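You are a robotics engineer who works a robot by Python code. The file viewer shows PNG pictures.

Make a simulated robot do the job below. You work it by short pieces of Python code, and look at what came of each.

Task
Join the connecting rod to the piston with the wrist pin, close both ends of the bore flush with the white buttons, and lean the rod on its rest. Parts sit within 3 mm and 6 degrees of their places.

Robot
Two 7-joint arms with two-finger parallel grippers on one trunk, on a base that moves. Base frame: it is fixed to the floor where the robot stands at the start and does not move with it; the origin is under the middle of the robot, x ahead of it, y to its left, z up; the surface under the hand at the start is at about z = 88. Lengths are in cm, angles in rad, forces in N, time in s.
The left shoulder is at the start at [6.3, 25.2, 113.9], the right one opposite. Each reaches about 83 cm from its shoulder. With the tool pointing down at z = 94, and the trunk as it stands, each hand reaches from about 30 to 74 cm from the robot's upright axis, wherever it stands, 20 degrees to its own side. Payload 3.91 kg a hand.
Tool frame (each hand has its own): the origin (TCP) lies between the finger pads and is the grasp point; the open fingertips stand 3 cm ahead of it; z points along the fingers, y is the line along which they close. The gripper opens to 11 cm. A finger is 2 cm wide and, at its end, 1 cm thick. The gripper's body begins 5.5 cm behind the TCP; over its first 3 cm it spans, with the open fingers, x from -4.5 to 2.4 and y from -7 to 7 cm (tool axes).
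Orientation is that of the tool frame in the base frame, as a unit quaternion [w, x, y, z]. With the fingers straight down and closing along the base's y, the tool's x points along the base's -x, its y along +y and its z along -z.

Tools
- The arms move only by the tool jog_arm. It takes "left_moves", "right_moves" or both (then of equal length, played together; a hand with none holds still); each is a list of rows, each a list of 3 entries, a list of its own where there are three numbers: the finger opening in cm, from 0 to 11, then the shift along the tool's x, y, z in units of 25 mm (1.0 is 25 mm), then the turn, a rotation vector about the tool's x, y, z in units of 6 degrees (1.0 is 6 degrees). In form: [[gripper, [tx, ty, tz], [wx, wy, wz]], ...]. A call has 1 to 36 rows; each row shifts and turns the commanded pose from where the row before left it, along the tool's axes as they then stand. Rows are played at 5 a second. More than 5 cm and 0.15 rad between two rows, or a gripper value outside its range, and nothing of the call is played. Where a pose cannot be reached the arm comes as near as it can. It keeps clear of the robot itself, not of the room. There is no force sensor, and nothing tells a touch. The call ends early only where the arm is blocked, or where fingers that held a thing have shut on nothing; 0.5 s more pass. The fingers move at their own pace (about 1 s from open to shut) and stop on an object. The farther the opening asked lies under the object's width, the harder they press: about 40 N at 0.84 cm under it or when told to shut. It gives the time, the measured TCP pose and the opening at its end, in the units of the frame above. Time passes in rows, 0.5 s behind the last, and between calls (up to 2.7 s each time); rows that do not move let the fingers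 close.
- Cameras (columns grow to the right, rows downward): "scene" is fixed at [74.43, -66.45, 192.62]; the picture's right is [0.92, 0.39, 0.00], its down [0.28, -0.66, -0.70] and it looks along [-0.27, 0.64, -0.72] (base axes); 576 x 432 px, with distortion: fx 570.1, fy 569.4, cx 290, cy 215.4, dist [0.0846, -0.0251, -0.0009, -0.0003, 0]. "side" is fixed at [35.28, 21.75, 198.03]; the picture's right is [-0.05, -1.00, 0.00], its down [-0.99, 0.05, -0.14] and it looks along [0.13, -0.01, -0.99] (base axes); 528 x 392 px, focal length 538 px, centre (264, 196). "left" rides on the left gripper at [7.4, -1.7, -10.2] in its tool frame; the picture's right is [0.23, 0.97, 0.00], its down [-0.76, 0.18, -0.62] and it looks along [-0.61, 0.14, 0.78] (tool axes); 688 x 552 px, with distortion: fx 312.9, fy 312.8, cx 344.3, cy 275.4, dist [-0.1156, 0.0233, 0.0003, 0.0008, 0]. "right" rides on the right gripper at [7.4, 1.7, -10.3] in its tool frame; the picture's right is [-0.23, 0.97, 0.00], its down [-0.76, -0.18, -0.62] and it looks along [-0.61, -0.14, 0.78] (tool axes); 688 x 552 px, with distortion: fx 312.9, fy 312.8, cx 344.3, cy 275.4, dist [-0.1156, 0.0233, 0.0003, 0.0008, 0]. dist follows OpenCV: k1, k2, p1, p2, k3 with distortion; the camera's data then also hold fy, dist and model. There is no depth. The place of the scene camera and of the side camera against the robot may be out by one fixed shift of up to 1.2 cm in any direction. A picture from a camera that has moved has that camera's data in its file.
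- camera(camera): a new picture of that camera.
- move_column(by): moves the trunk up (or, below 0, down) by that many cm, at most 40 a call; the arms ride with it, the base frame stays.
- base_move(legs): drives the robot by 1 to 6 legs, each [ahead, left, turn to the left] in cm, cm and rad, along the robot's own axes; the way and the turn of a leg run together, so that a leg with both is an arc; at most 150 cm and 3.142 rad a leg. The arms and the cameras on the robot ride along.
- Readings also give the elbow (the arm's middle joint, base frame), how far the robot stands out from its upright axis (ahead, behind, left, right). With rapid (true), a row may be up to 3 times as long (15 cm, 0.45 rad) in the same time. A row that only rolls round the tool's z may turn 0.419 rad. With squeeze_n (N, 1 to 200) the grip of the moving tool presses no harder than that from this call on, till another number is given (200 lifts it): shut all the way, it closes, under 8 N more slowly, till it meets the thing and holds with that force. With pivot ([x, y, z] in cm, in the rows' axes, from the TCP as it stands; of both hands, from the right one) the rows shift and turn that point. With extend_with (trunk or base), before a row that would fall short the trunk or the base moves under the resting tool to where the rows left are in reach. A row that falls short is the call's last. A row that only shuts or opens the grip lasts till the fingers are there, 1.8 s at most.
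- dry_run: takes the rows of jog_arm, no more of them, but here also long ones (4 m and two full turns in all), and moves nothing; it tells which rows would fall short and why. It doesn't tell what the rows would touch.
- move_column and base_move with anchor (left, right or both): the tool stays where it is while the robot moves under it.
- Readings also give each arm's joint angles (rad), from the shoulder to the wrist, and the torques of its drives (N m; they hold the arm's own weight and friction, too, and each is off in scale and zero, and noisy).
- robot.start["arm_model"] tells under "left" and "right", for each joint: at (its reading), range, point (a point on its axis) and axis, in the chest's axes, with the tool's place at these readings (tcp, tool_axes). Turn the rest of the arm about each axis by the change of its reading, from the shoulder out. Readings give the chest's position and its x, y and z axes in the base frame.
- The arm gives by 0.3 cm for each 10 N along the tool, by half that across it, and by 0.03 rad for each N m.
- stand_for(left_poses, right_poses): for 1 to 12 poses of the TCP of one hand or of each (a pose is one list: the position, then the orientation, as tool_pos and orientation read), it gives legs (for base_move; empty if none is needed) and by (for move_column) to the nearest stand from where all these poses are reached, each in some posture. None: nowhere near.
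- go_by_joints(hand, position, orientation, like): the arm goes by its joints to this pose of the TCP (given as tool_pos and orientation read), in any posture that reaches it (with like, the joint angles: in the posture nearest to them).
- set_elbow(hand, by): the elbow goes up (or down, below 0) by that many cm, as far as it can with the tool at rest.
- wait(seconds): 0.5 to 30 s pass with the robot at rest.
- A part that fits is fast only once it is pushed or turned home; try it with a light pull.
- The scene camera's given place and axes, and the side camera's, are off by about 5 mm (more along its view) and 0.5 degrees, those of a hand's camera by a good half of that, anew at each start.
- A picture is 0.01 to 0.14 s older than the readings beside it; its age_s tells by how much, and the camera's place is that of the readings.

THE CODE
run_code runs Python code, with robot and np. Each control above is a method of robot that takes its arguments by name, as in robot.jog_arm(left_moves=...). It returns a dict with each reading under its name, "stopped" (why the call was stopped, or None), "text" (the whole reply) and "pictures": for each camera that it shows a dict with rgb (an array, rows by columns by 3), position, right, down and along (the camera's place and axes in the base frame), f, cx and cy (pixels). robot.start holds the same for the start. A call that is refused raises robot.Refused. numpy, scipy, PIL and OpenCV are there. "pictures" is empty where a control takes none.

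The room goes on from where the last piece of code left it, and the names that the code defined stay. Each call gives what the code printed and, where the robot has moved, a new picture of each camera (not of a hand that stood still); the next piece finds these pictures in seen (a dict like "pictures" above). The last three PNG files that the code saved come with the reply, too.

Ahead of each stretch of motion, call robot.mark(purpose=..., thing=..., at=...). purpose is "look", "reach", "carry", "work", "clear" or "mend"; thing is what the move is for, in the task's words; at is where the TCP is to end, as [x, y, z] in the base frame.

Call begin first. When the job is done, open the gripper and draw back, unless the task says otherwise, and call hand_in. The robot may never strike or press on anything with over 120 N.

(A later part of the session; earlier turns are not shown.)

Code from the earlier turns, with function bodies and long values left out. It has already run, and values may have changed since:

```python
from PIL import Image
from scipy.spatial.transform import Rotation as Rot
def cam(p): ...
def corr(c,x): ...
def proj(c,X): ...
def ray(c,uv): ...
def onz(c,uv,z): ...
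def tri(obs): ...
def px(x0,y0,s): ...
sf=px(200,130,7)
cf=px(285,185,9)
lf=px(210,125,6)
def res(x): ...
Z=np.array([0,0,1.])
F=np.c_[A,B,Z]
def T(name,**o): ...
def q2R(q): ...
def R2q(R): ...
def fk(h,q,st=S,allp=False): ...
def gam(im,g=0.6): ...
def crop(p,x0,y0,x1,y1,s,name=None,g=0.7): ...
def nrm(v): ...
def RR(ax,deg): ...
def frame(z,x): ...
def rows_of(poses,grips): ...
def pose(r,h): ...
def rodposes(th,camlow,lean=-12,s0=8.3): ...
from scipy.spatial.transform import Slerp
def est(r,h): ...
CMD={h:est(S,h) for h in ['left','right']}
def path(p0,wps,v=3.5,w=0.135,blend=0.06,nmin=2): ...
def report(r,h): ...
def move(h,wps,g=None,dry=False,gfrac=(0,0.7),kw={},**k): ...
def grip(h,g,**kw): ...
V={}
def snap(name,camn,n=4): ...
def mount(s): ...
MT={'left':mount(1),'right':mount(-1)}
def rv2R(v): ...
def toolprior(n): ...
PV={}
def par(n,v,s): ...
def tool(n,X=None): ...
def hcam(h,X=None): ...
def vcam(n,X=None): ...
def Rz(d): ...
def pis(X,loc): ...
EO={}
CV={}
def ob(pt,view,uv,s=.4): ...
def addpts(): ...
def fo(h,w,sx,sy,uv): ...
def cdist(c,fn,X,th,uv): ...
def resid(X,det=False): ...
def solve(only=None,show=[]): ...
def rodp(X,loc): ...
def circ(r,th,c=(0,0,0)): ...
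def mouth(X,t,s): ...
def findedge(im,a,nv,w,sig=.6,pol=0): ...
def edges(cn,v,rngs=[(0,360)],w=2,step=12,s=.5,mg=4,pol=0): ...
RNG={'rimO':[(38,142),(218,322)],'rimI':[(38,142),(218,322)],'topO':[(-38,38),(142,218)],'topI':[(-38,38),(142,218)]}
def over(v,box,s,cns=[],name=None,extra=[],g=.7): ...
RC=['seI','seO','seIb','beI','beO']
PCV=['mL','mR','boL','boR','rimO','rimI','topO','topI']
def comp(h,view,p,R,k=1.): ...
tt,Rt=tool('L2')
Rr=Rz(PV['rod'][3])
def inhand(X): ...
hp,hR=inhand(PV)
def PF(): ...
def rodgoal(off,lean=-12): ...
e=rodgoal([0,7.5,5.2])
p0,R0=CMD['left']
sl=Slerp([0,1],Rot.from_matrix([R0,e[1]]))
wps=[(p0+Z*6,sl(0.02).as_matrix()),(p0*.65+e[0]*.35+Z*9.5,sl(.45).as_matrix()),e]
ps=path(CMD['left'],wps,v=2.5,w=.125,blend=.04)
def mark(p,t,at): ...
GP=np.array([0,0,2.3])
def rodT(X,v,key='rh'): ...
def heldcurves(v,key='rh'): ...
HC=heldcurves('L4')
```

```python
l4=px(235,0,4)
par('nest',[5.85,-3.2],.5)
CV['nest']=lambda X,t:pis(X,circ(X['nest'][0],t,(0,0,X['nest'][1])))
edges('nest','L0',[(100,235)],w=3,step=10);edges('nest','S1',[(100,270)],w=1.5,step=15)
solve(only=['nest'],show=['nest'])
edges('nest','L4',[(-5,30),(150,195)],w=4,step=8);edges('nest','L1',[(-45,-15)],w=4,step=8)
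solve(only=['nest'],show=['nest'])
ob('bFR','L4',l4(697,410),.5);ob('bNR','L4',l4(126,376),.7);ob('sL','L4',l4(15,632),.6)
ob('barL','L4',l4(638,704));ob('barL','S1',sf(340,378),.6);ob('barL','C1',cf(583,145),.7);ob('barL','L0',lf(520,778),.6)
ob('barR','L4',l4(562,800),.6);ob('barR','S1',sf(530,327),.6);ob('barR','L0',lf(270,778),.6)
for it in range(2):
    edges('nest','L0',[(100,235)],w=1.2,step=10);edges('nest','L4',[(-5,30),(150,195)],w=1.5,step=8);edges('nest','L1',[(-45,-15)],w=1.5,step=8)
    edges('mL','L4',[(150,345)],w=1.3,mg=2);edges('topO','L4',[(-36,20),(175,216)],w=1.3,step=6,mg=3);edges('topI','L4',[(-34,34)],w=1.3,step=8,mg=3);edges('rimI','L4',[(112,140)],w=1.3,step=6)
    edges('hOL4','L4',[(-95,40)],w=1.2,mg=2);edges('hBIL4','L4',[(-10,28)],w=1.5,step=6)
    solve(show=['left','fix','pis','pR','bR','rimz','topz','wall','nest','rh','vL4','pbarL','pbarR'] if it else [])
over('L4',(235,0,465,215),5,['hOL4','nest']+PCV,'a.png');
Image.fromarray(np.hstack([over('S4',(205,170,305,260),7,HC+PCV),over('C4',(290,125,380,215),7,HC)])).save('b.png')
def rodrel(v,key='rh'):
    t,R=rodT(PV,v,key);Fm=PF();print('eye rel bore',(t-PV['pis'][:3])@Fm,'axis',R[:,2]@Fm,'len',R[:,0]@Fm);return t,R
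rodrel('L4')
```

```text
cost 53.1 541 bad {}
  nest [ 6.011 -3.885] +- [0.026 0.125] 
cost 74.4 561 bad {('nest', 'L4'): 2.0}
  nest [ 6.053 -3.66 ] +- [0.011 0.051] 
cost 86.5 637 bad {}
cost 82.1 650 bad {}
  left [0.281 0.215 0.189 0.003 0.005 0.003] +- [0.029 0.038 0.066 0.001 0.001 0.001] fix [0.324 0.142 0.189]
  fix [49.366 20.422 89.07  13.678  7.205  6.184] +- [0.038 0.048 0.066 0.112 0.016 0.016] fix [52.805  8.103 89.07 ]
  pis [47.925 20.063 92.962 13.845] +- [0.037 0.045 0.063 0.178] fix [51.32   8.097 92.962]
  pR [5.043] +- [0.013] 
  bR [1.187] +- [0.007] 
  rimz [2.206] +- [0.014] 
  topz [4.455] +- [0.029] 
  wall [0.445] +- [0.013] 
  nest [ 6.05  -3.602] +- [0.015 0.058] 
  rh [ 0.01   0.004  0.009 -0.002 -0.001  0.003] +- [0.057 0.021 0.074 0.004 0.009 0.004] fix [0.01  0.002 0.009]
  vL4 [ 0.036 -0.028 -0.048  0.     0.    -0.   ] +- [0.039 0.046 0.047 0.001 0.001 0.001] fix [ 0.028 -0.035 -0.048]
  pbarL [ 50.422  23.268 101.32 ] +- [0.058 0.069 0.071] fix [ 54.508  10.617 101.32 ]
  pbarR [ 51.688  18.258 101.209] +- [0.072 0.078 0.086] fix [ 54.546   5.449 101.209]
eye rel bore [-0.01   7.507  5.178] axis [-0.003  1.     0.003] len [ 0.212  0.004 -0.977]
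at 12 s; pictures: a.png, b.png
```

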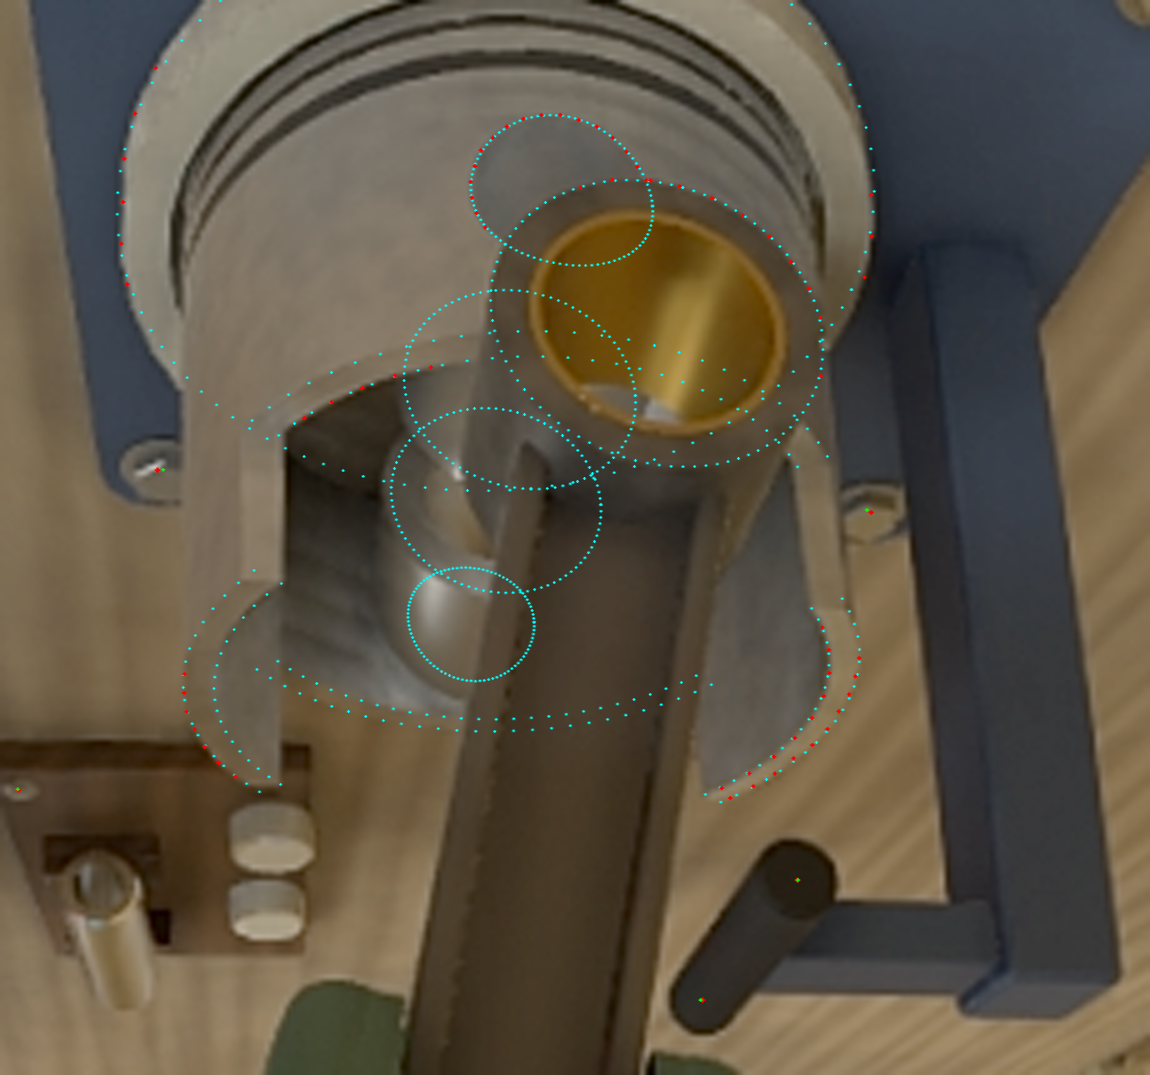

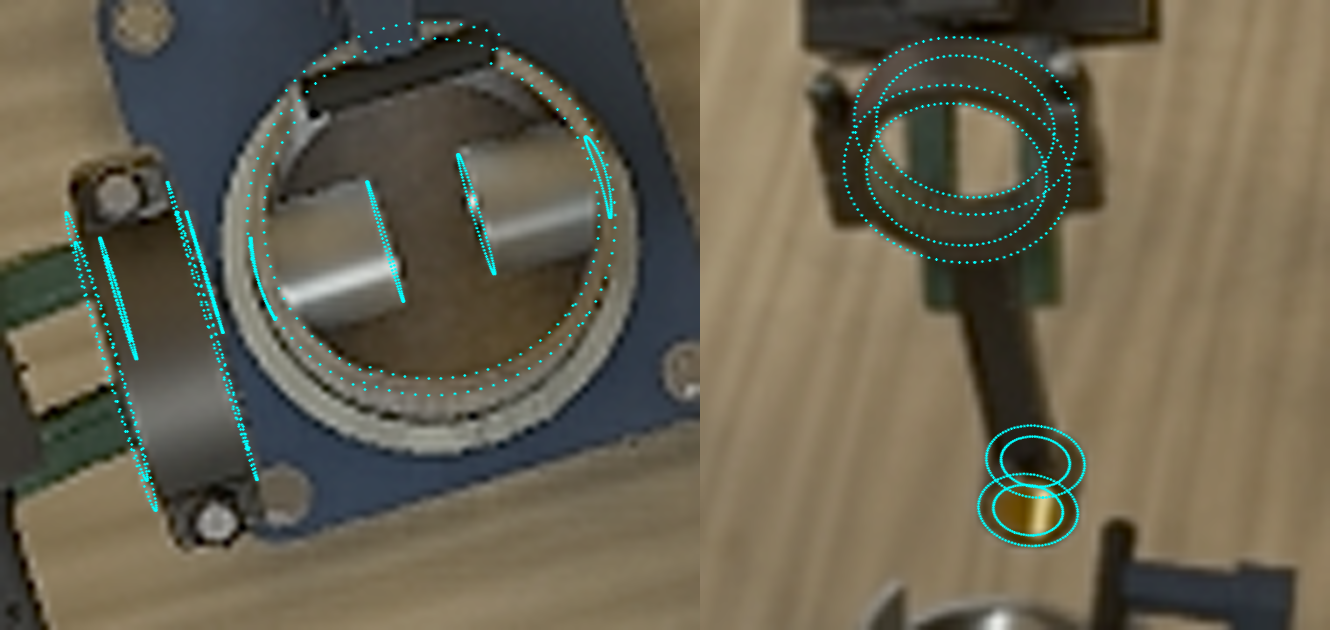

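```python
def upd():
    global hp,hR
    hp,hR=inhand(PV);d=PV['rh'];D=rv2R(d[3:]);hp=GP+D@(hp-GP)+d[:3];hR=D@hR
upd()
r=move('left',[comp('left','L4',*rodgoal([0,1.2,4.9])),comp('left','L4',*rodgoal([0,0,4.0]))],v=1.8)
snap('L5','left');snap('R5','right');snap('S5','side');snap('C5','scene')
HC=heldcurves('L5');rodrel('L5')
over('L5',(215,0,495,215),4,['hOL5','hObL5']+PCV,'a.png');
Image.fromarray(np.hstack([over('S5',(215,170,315,260),7,HC+PCV),over('C5',(285,165,375,255),7,HC)])).save('b.png')
over('R5',(538,150,688,320),6,['hOL5','hObL5']+PCV,'c.png');
```

```text
left stopped None t 13.9 w 2.19 chest [4.59, -0.0, 114.85]
 cmd(fix) [ 49.315  10.062 106.789] read-cmd [ 0.045 -0.027  0.021] fk-cmd [ 0.012 -0.037  0.098] rot deg [0.055 0.011 0.255] [0.125 0.034 0.126]
 q [0.136, 2.424, 0.143, 2.182, 0.136, 0.407, 1.408] tau [11.83, 6.33, 7.39, -5.12, 0.38, -0.07, 0.08] elbow [17.42, 46.91, 136.89]
  cam in tool read [  7.225  -1.754 -10.336] [-32.551 -25.737  73.856]
  cam in tool fk [  7.295  -1.77  -10.275] [-32.69  -25.673  73.802]
  cam in tool cmd [  7.173  -1.757 -10.333] [-32.643 -25.491  73.76 ]
  cam in tool read [  7.366   1.885 -10.325] [-27.326 -34.518  98.901]
  cam in tool fk [  7.456   1.857 -10.258] [-27.38  -34.5    98.795]
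  cam in tool cmd [  7.368   1.893 -10.291] [-27.326 -34.518  98.901]
eye rel bore [ 0.095 -0.043  4.108] axis [-0.     1.    -0.002] len [ 0.208 -0.002 -0.978]
at 14 s; pictures: scene, left, side, a.png, b.png, c.png
```

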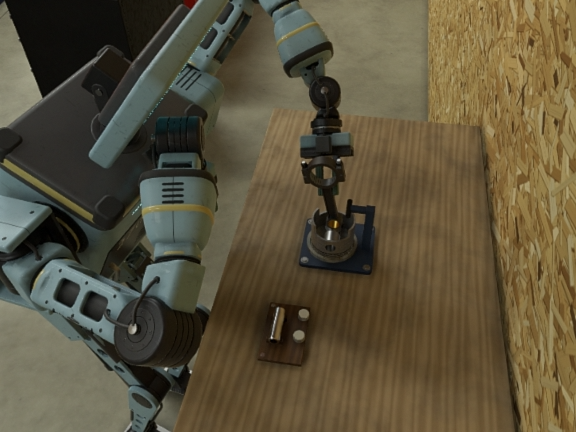

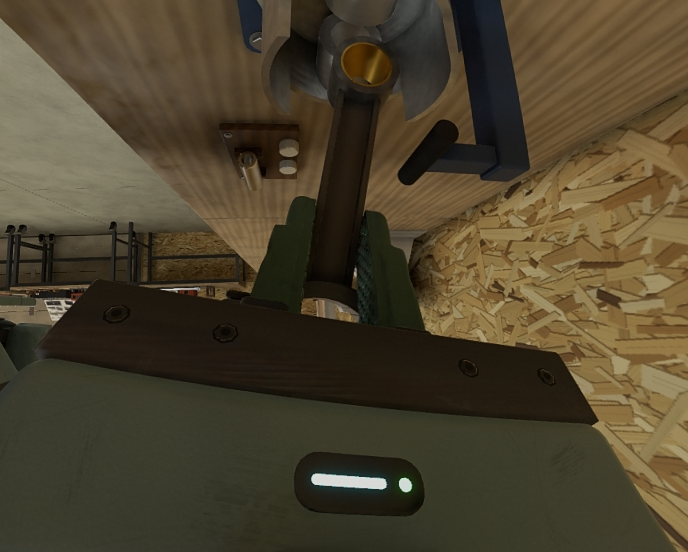

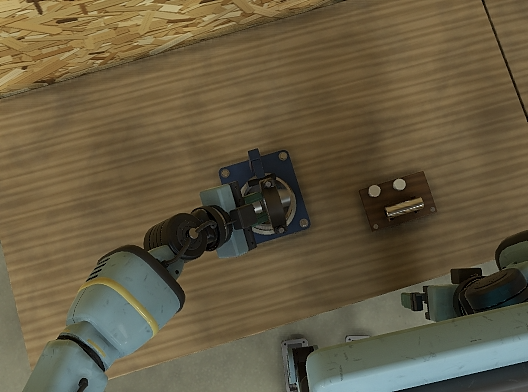

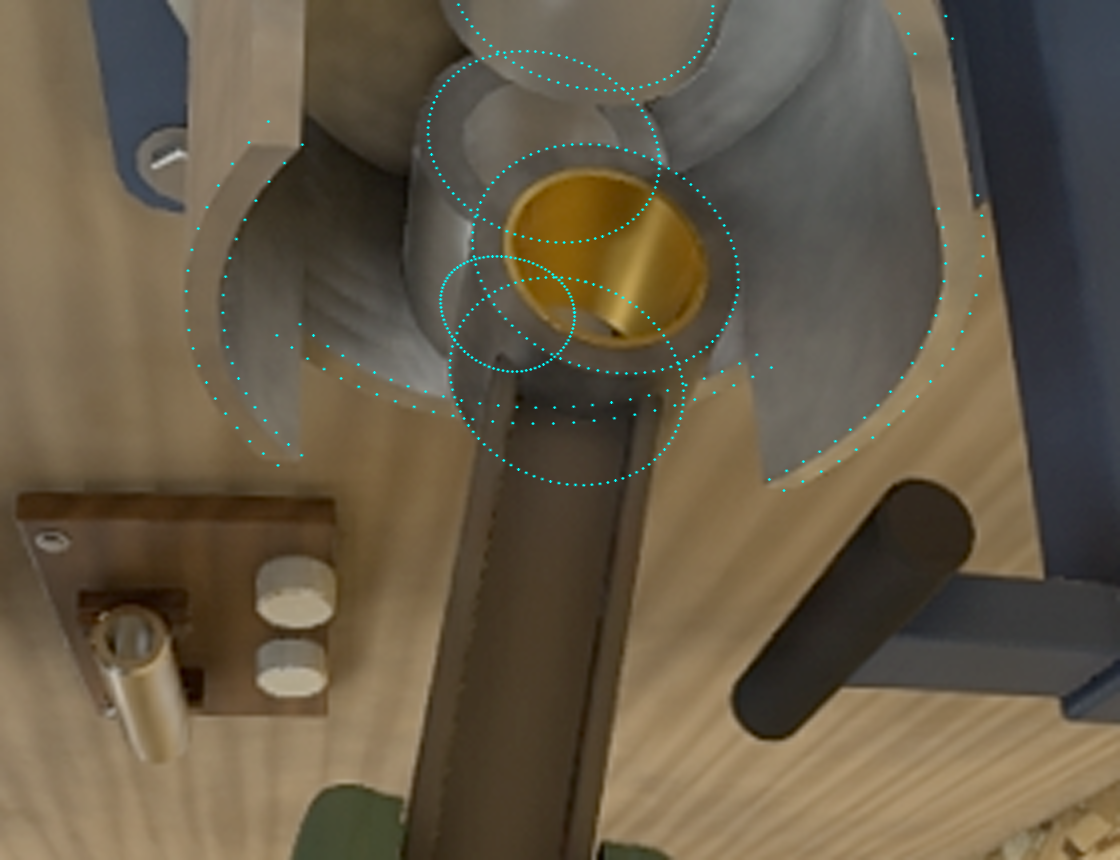

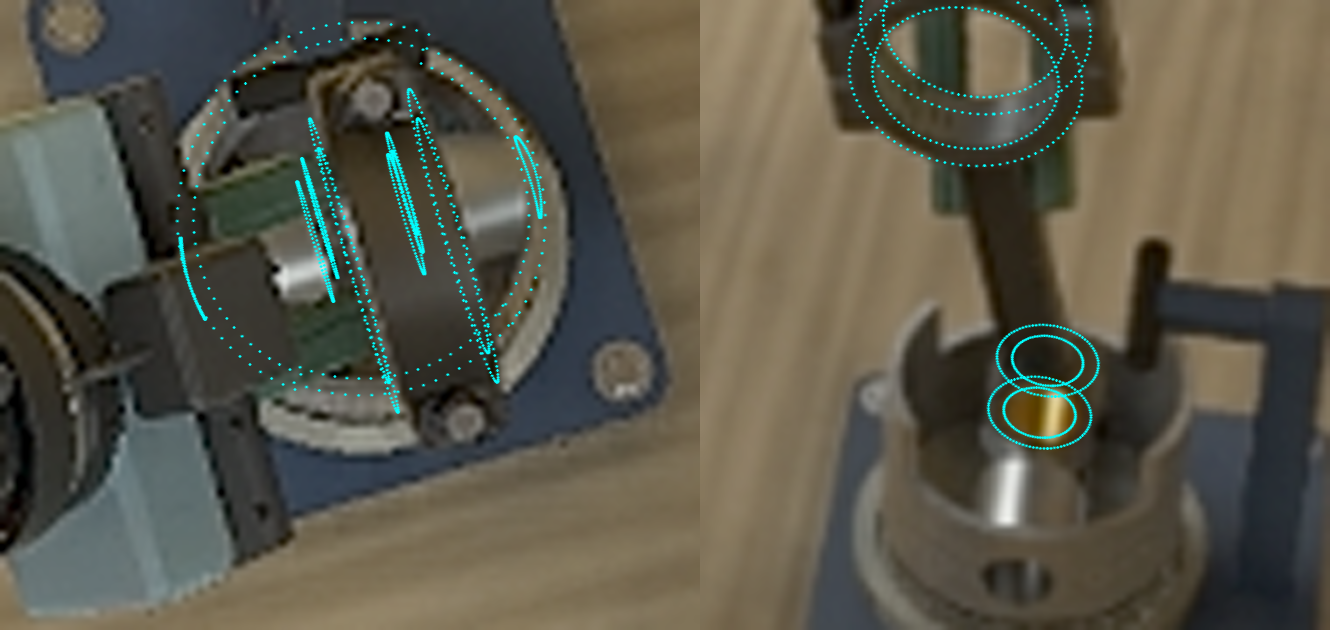

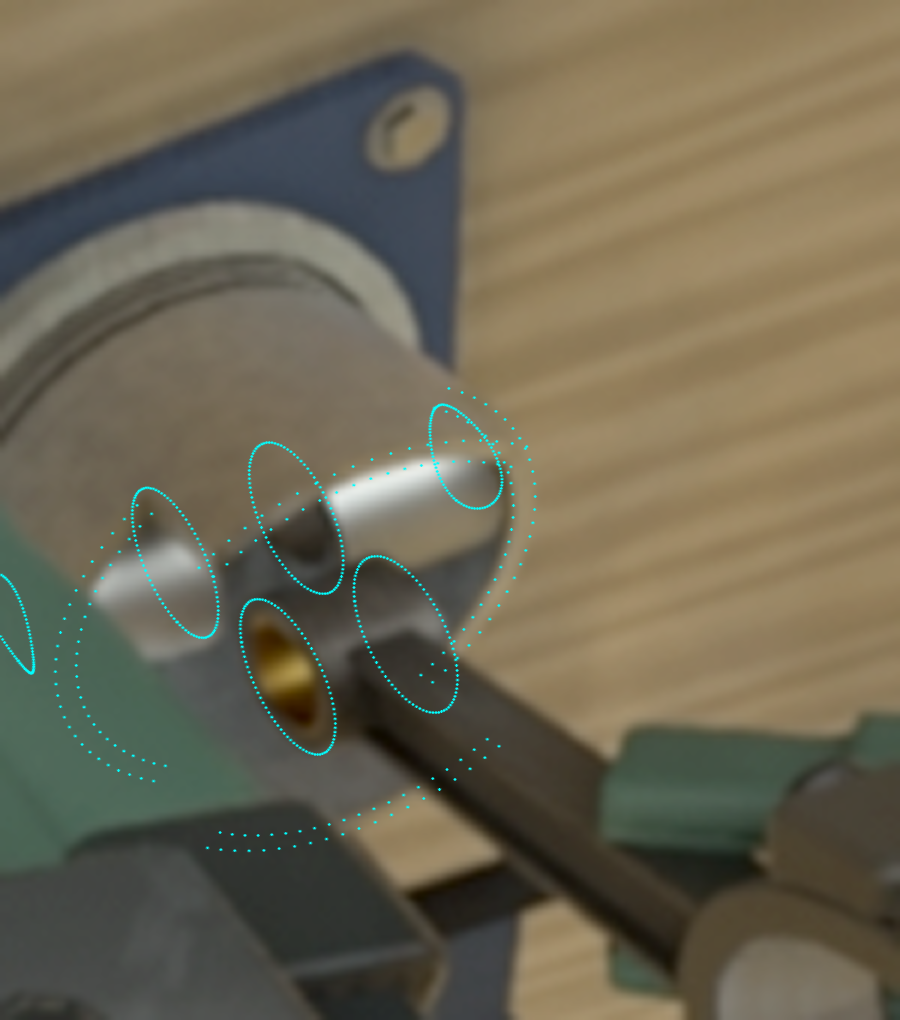

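```python
l5=px(215,0,4)
PV['bossR'][0]=1.9
ob('sL','L5',l5(52,541),.4);ob('barL','L5',l5(925,526),.7);ob('barR','L5',l5(770,705),.7)
ob('btL','L5',l5(295,606),.5);ob('btR','L5',l5(292,682),.5)
for it in range(2):
    edges('boL','L5',[(20,150)],w=2,step=8,mg=3);edges('boR','L5',[(170,235),(-15,15)],w=2,step=8,mg=2);edges('biR','L5',[(140,250),(-25,10)],w=1.5,step=8,mg=2)
    edges('topI','L5',[(146,185),(-34,10)],w=1.5,step=6);edges('topO','L5',[(146,212)],w=1.3,step=6,mg=2);edges('rimI','L5',[(228,258)],w=1.5,step=6)
    edges('hOL5','L5',[(-90,90)],w=1.2,mg=2);edges('hBIL5','L5',[(-10,28)],w=1.5,step=6)
    edges('boR','L4',[(170,215)],w=1.5,step=8,mg=2);edges('boL','L4',[(150,180)],w=1.5,step=8,mg=2)
    edges('boL','S1',[(30,160)],w=1.2,step=15);edges('boR','S1',[(30,160)],w=1.2,step=15);edges('boL','L0',[(50,150)],w=1.2,step=12);edges('boR','L0',[(50,150)],w=1.2,step=12)
    solve(show=['left','fix','pis','pR','bR','gap','bossR','rimz','topz','wall','rh','vL5','pbarL','pbarR'] if it else [])
rodrel('L5')
over('L5',(255,0,465,140),6,['hOL5','biR']+PCV,'a.png');
```

```text
cost 112.6 803 bad {}
cost 115.1 807 bad {}
  left [0.291 0.217 0.159 0.003 0.005 0.002] +- [0.026 0.036 0.055 0.001 0.001 0.001] fix [0.334 0.141 0.159]
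  fix [49.358 20.417 89.09  13.695  7.208  6.185] +- [0.034 0.046 0.057 0.109 0.016 0.016] fix [52.796  8.1   89.09 ]
  pis [47.91  20.065 92.99  13.725] +- [0.032 0.042 0.051 0.14 ] fix [51.306  8.103 92.99 ]
  pR [5.036] +- [0.011] 
  bR [1.188] +- [0.006] 
  gap [1.288] +- [0.01] 
  bossR [1.889] +- [0.008] 
  rimz [2.202] +- [0.012] 
  topz [4.47] +- [0.017] 
  wall [0.428] +- [0.008] 
  rh [ 0.006  0.001  0.013 -0.002 -0.001  0.003] +- [0.053 0.019 0.07  0.004 0.008 0.004] fix [ 0.007 -0.     0.013]
  vL5 [ 0.029  0.021 -0.016  0.     0.001 -0.   ] +- [0.031 0.037 0.034 0.001 0.001 0.001] fix [ 0.033  0.014 -0.016]
  pbarL [ 50.409  23.261 101.336] +- [0.055 0.065 0.06 ] fix [ 54.494  10.613 101.336]
  pbarR [ 51.699  18.268 101.251] +- [0.064 0.076 0.067] fix [ 54.559   5.457 101.251]
eye rel bore [ 0.133 -0.016  4.065] axis [ 0.     1.    -0.002] len [ 0.207 -0.002 -0.978]
at 14 s; pictures: a.png
```

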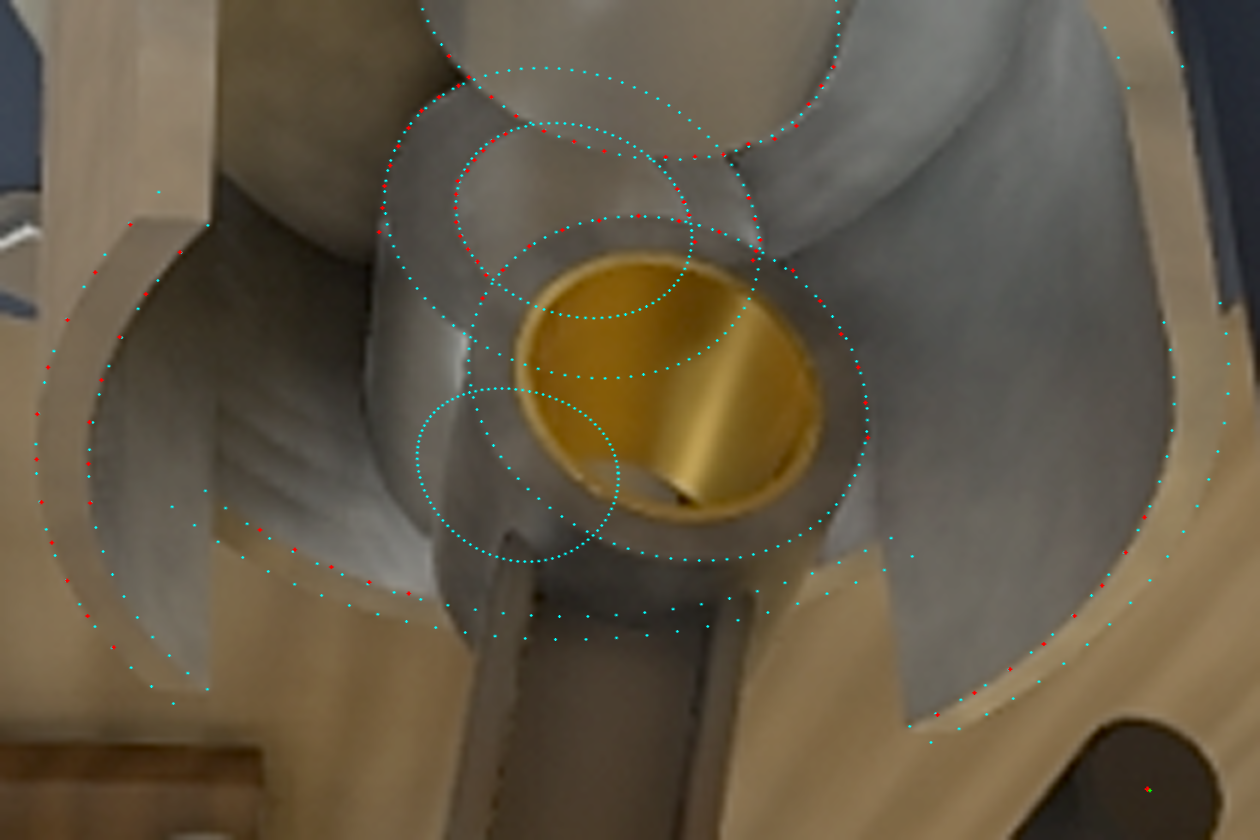

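```python
upd()
r=move('left',[comp('left','L5',*rodgoal([0,0,2.9]))],v=0.5)
snap('L6','left')
HC=heldcurves('L6');rodrel('L6')
over('L6',(215,0,495,215),4,['hOL6','biR']+PCV,'a.png');
```

```text
left stopped None t 15.1 w 2.19 chest [4.58, 0.01, 114.84]
 cmd(fix) [ 49.173  10.061 105.626] read-cmd [ 0.072 -0.028  0.174] fk-cmd [-0.011  0.061  0.053] rot deg [-0.043  0.058  0.236] [-0.036  0.049  0.219]
 q [0.11, 2.407, 0.143, 2.196, 0.129, 0.375, 1.389] tau [12.15, 6.53, 7.52, -4.58, 0.39, -0.14, 0.02] elbow [17.83, 47.33, 136.25]
  cam in tool read [  7.433  -1.794 -10.136] [-32.512 -25.782  73.768]
  cam in tool fk [  7.297  -1.691 -10.143] [-32.523 -25.774  73.751]
  cam in tool cmd [  7.295  -1.736 -10.223] [-32.65  -25.625  73.606]
eye rel bore [-0.018 -0.01   2.915] axis [-0.     1.    -0.002] len [ 0.207 -0.002 -0.978]
at 15 s; pictures: scene, left, side, a.png
```

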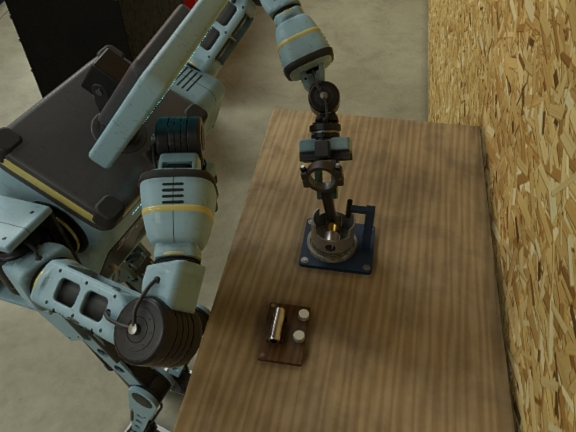

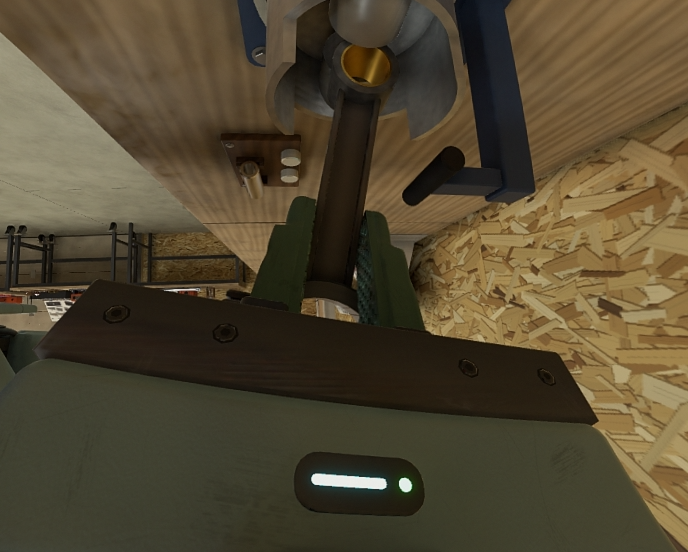

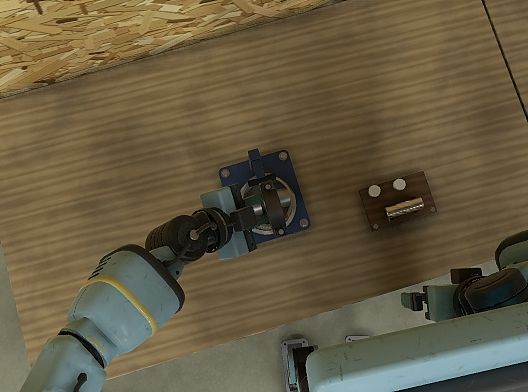

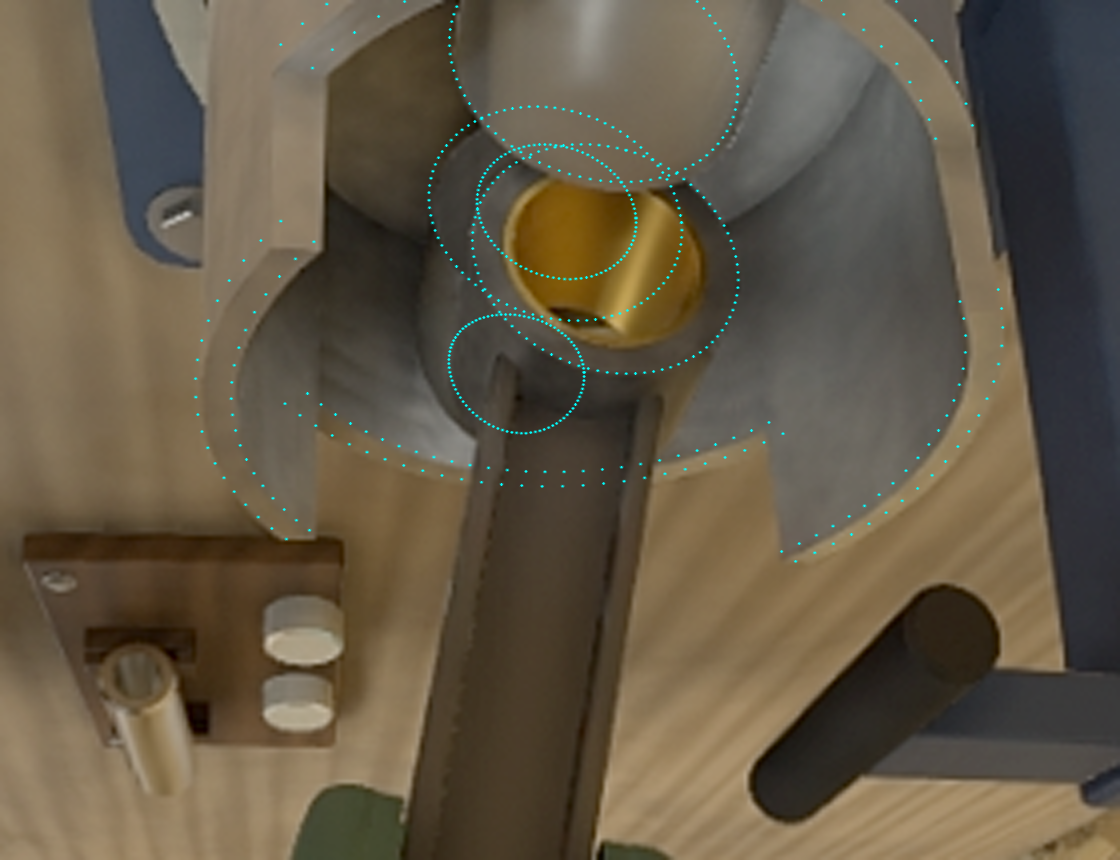

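```python
def fitL(v,extra=[]):
    par('v'+v,np.zeros(6),np.r_[[.06]*3,[.0012]*3])
    for w in [2.8,1.3]:
        edges('boL',v,[(20,160)],w=w,step=8,mg=3)
        edges('topI',v,[(146,185),(-34,10)],w=min(w,2),step=6);edges('rimI',v,[(228,258),(112,140)]+extra,w=min(w,2),step=6)
        if w<2: edges('topO',v,[(146,212)],w=1.3,step=6,mg=2)
        solve(only=['v'+v],show=['v'+v] if w<2 else [])
ob('sL','L6',l5(58,581),.4);ob('btL','L6',l5(303,644),.5);ob('btR','L6',l5(298,716),.5);ob('barL','L6',l5(951,634),.7)
fitL('L6');rodrel('L6')
r=move('left',[comp('left','L6',*rodgoal([0,0,0.0]))],v=0.8)
snap('L7','left');snap('R7','right');snap('S7','side');snap('C7','scene')
HC=heldcurves('L7');rodrel('L7')
fitL('L7',[(42,70)]);rodrel('L7')
over('L7',(215,0,495,240),4,['hOL7','hObL7']+PCV,'a.png');
over('R7',(538,150,688,320),6,['hOL7','hObL7']+PCV,'c.png');
```

```text
cost 153.2 850 bad {('boL', 'L6'): 2.1, ('rimI', 'L6'): 2.8}
cost 123.8 868 bad {}
  vL6 [-0.067  0.047 -0.081 -0.     0.001  0.   ] +- [0.011 0.018 0.016 0.001 0.001 0.001] fix [-0.054  0.062 -0.081]
eye rel bore [-0.082  0.051  2.832] axis [-0.     1.    -0.002] len [ 0.206 -0.002 -0.979]
left stopped None t 16.6 w 2.19 chest [4.58, 0.01, 114.84]
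 cmd(fix) [ 49.238   9.987 102.795] read-cmd [-0.011  0.009  0.115] fk-cmd [0.012 0.032 0.063] rot deg [-0.129  0.143  0.442] [-0.153  0.21   0.375]
 q [0.023, 2.377, 0.164, 2.204, 0.117, 0.309, 1.346] tau [12.43, 6.23, 8.47, -4.17, 0.34, 0.04, 0.0] elbow [19.55, 47.87, 134.68]
  cam in tool read [  7.208  -1.718 -10.292] [-32.366 -25.922  73.705]
  cam in tool fk [  7.146  -1.745 -10.317] [-32.416 -25.836  73.745]
  cam in tool cmd [  7.126  -1.798 -10.369] [-32.645 -25.669  73.356]
  cam in tool read [  7.366   1.885 -10.325] [-27.322 -34.523  98.901]
  cam in tool fk [  7.456   1.845 -10.258] [-27.379 -34.5    98.798]
  cam in tool cmd [  7.378   1.893 -10.281] [-27.322 -34.523  98.901]
eye rel bore [-0.013 -0.069  0.142] axis [-0.002  1.    -0.001] len [ 0.206 -0.001 -0.978]
cost 129.1 906 bad {}
cost 139.3 932 bad {}
  vL7 [-0.014  0.052 -0.095 -0.001  0.001  0.   ] +- [0.009 0.015 0.013 0.001 0.001 0.001] fix [-0.001  0.054 -0.095]
eye rel bore [-0.025 -0.023  0.046] axis [-0.002  1.    -0.002] len [ 0.205 -0.002 -0.979]
at 17 s; pictures: scene, left, side, a.png, c.png
```

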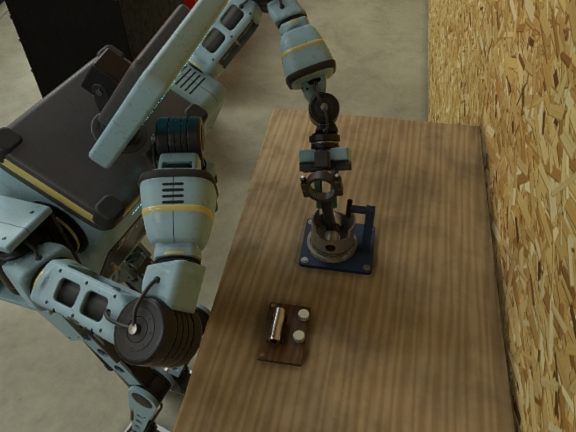

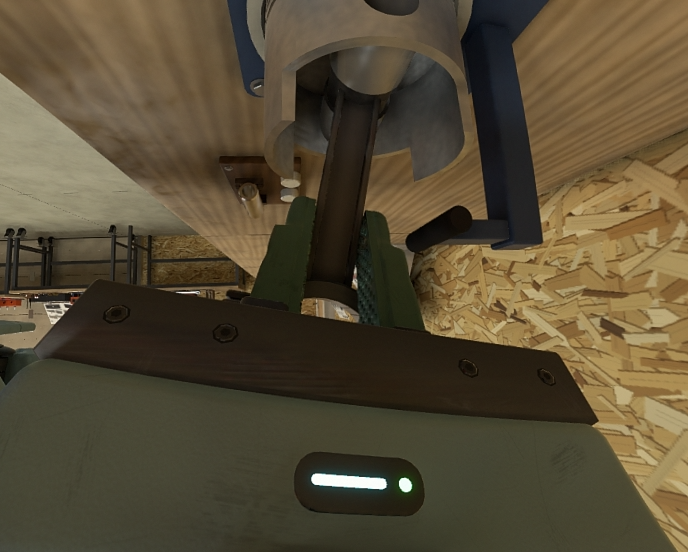

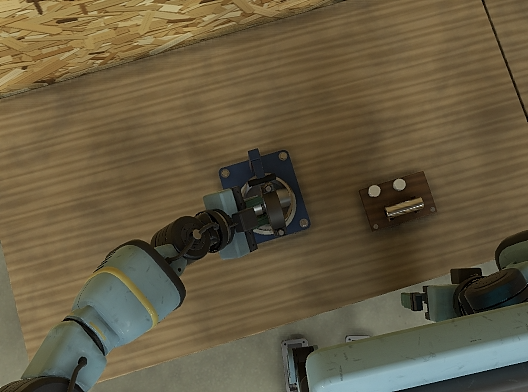

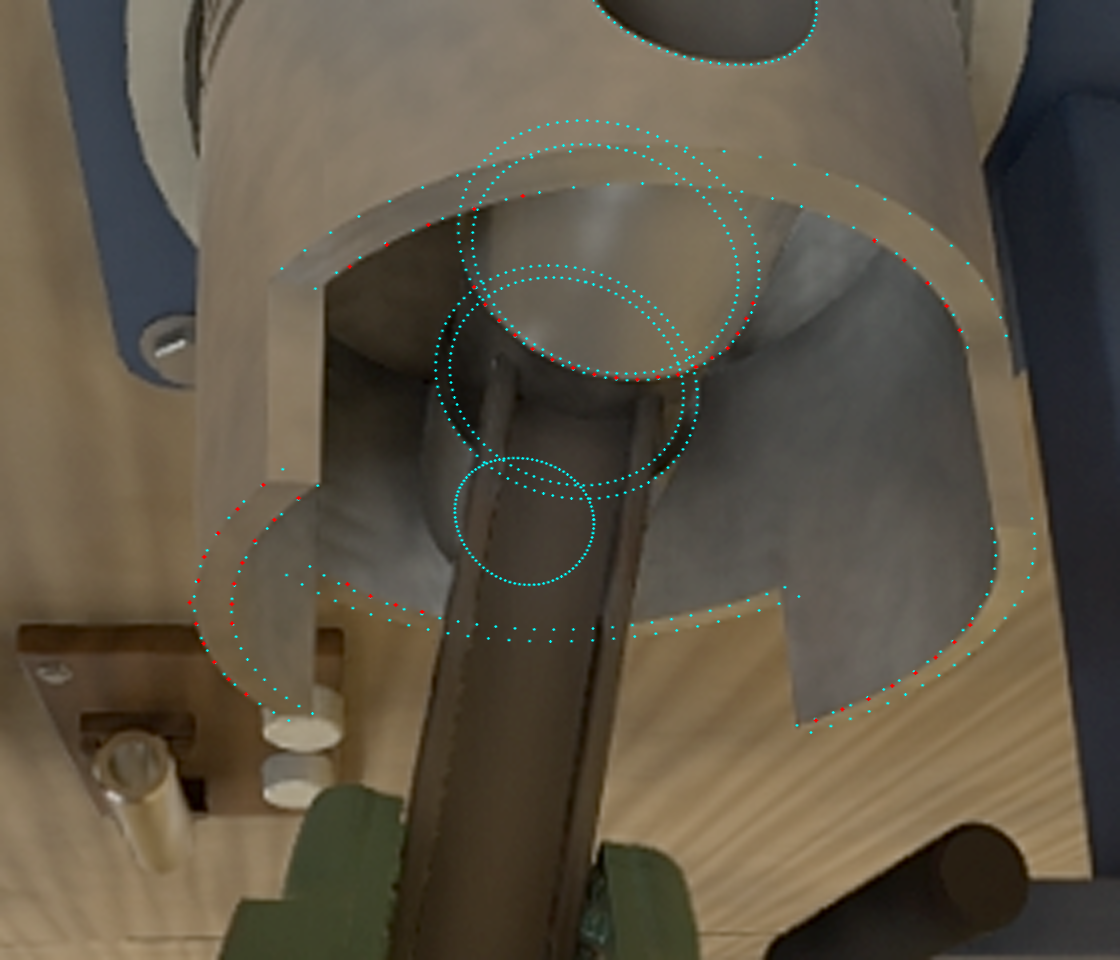

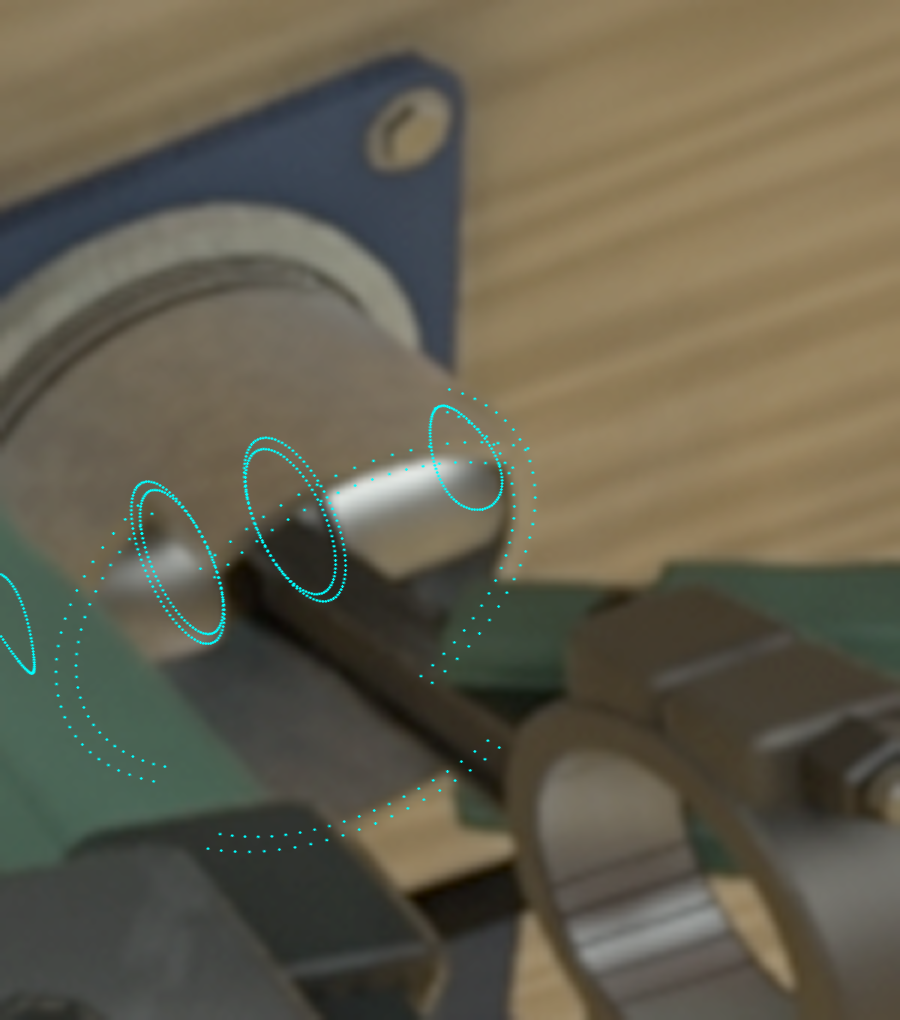

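```python
par('pin',list(F@[42.7,-17.9,91.0])+[13.7],1);par('pinL',3.75,.3);par('pinR',[1.15,.7],.2)
def pinT(X): return X['pin'][:3],Rz(X['pin'][3])
def cylcurves(tag,Tf,v,Rk='pinR',Lk='pinL'):
    def sil(X,t,s):
        c,R=Tf(X);o=R.T@(vcam(v,X)['t']-c);r=X[Rk][0];a=np.arctan2(o[2],o[0])+s*np.arccos(r/np.hypot(o[0],o[2]))
        return np.c_[0*t+r*np.cos(a),np.degrees(t)/100*X[Lk][0],0*t+r*np.sin(a)]@R.T+c
    def end(X,t,s,i):
        c,R=Tf(X);r=X[Rk][i];return np.c_[r*np.cos(t),0*t+s*X[Lk][0],r*np.sin(t)]@R.T+c
    out=[]
    for s,n in [(1,'+'),(-1,'-')]:
        CV[tag+'s'+n+v]=lambda X,t,s=s:sil(X,t,s);RNG[tag+'s'+n+v]=[(-100,100)];out.append(tag+'s'+n+v)
        for i,m in enumerate('OI'):
            CV[tag+m+n+v]=lambda X,t,s=s,i=i:end(X,t,s,i);out.append(tag+m+n+v)
    return out
PN={v:cylcurves('p',pinT,v) for v in ['L0','R0','L5','L6','L7','S1','C1']}
for w in [2,1.2]:
    for v in ['L0','R0']:
        for n in '+-': edges('ps'+n+v,v,[(-80,81)],w=w,step=16)
    for v in ['L5','L6','L0']: edges('pI+'+v,v,w=1.2,step=20,s=.7)
    edges('pI-C1','C1',w=1,step=30);edges('pO-R0','R0',[(60,170)],w=1.2,step=15);edges('pO-L0','L0',[(60,170)],w=1.2,step=15)
    solve(only=['pin','pinL','pinR'],show=['pin','pinL','pinR'])
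Image.fromarray(np.vstack([np.hstack([over('L0',(50,115,140,175),8,PN['L0']),over('R0',(325,222,415,282),8,PN['R0'])]),np.hstack([over('L6',(215,145,305,205),8,PN['L6']),crop(V['L6'],215,145,305,205,8)])])).save('a.png')
def rR(phi):
    Fm=PF();t=np.radians(phi);return frame(Fm[:,1]*np.cos(t)-Z*np.sin(t),Z)
for phi in [15,20,25,35]:
    R=rR(phi);Bv=PF()[:,1]
    corner=PV['pin'][:3]-Bv*(PV['pinL'][0]-1.6)+Z*.45;pg=corner-R@[1,0,3]
    ci=PV['pis'][:3]-Bv*5.2+Z*.45;pi=ci-R@[1,0,3]
    ps=[CMD['right'],(pg-Bv*4+Z*4,R),(pg,R),(pg+Z*3,R),(pi-Bv*8,R),(pi,R)]
    print(phi,robot.dry_run(right_moves=rows_of(ps,[4]*9))['text'][:400])
```

```text
cost 166.2 1040 bad {}
  pin [45.718 -7.271 90.956 13.577] +- [0.016 0.023 0.025 0.242] fix [ 42.679 -17.929  90.956]
  pinL [3.757] +- [0.021] 
  pinR [1.106 0.736] +- [0.011 0.019] 
cost 160.3 1047 bad {}
  pin [45.727 -7.271 90.922 13.648] +- [0.015 0.022 0.024 0.237] fix [ 42.688 -17.931  90.922]
  pinL [3.752] +- [0.021] 
  pinR [1.106 0.762] +- [0.011 0.017] 
15 every row is in reach
20 every row is in reach
25 every row is in reach
35 every row is in reach
at 17 s; pictures: scene, side, a.png
```

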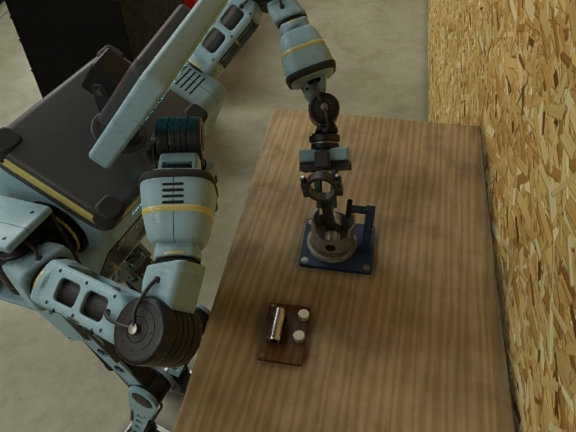

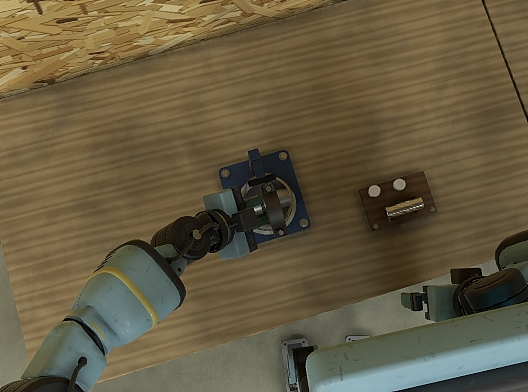

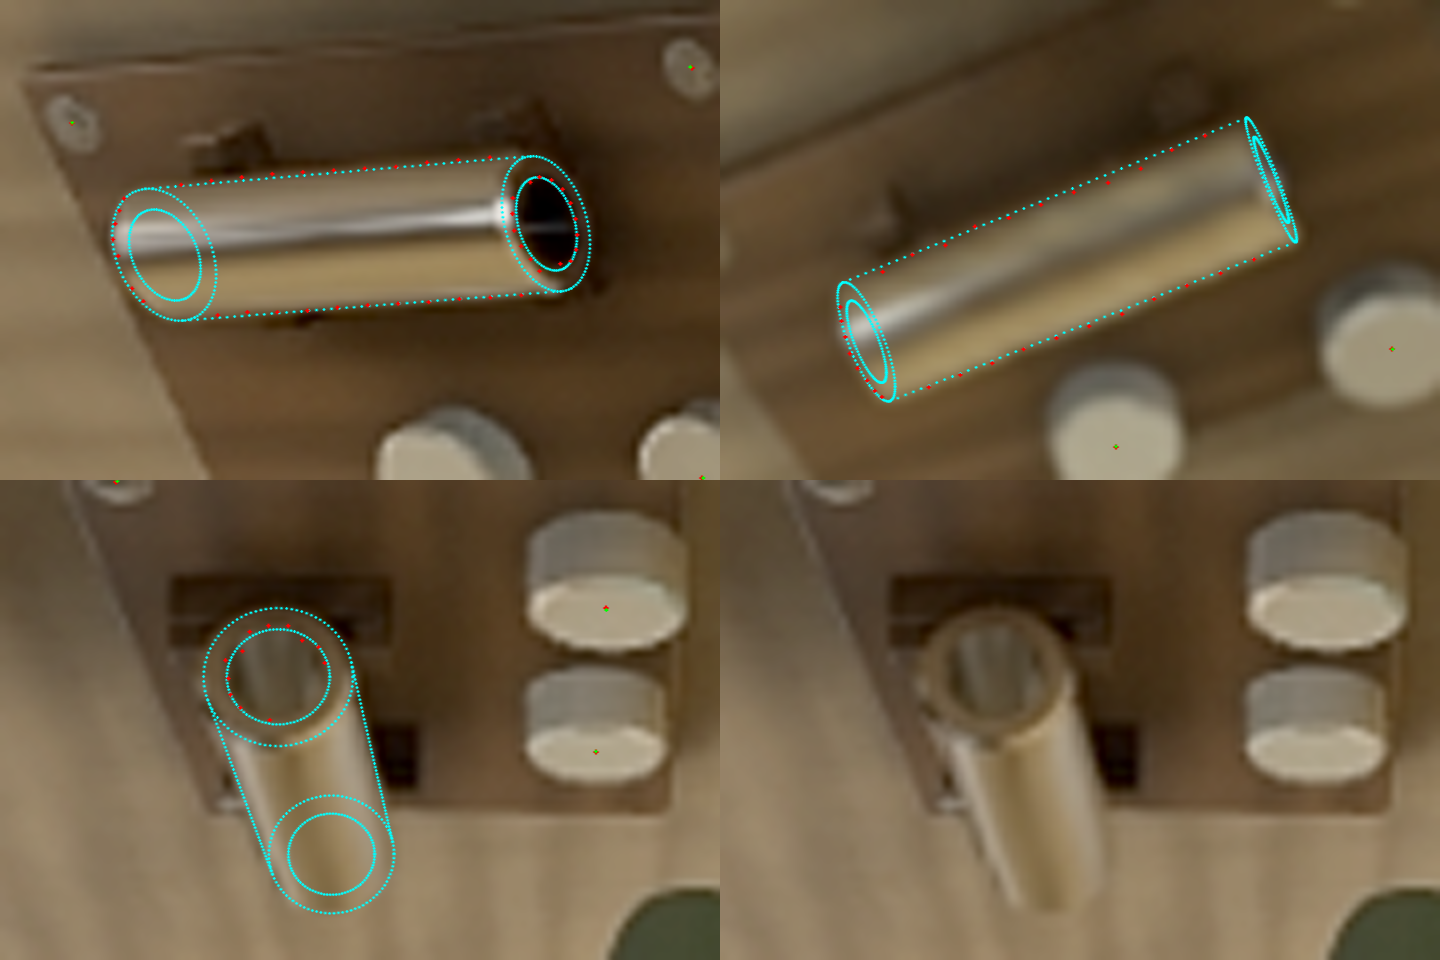

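```python
R25=rR(25);Bv=PF()[:,1];Av=PF()[:,0]
corner=PV['pin'][:3]-Bv*(PV['pinL'][0]-1.6)+Z*.45;pg=corner-R25@[1,0,3]
mark('reach','wrist pin',pg)
r=move('right',[(pg-Bv*4+Z*3.5,R25)],g=4.5)
report(r,'left')
snap('R8','right');snap('L8','left')
PN['R8']=cylcurves('p',pinT,'R8')
over('R8',(230,0,480,260),4,PN['R8']+PCV,'a.png');
```

```text
right stopped None t 19.9 w 4.52 chest [4.52, 0.07, 114.79]
 cmd(fix) [ 42.679 -27.225  95.233] read-cmd [-0.084 -0.102  0.137] fk-cmd [-0.079  0.045  0.208] rot deg [-0.105  0.019 -0.409] [-0.048  0.057 -0.35 ]
 q [1.433, 0.902, -1.037, 1.674, -0.853, 1.22, -1.311] tau [14.34, 4.88, 8.81, 2.79, 0.72, -0.21, 0.04] elbow [25.71, -49.54, 102.23]
left stopped None t 19.9 w 2.19 chest [4.52, 0.07, 114.79]
 cmd(fix) [ 49.238   9.987 102.795] read-cmd [ 0.006 -0.005  0.145] fk-cmd [-0.061  0.07   0.141] rot deg [-0.129  0.143  0.442] [-0.117  0.147  0.238]
 q [0.028, 2.379, 0.164, 2.204, 0.117, 0.312, 1.347] tau [12.63, 7.01, 8.14, -4.07, 0.35, -0.06, 0.06] elbow [19.22, 47.88, 134.75]
  cam in tool read [  7.44    1.774 -10.213] [-27.486 -34.66   98.716]
  cam in tool fk [  7.324   1.756 -10.311] [-27.588 -34.638  98.725]
  cam in tool cmd [  7.534   1.65  -10.361] [-27.792 -34.494  99.016]
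  cam in tool read [  7.215  -1.72  -10.286] [-32.336 -25.946  73.696]
  cam in tool fk [  7.159  -1.697 -10.224] [-32.461 -25.783  73.613]
  cam in tool cmd [  7.105  -1.777 -10.37 ] [-32.616 -25.693  73.347]
at 20 s; pictures: scene, right, side, a.png
```

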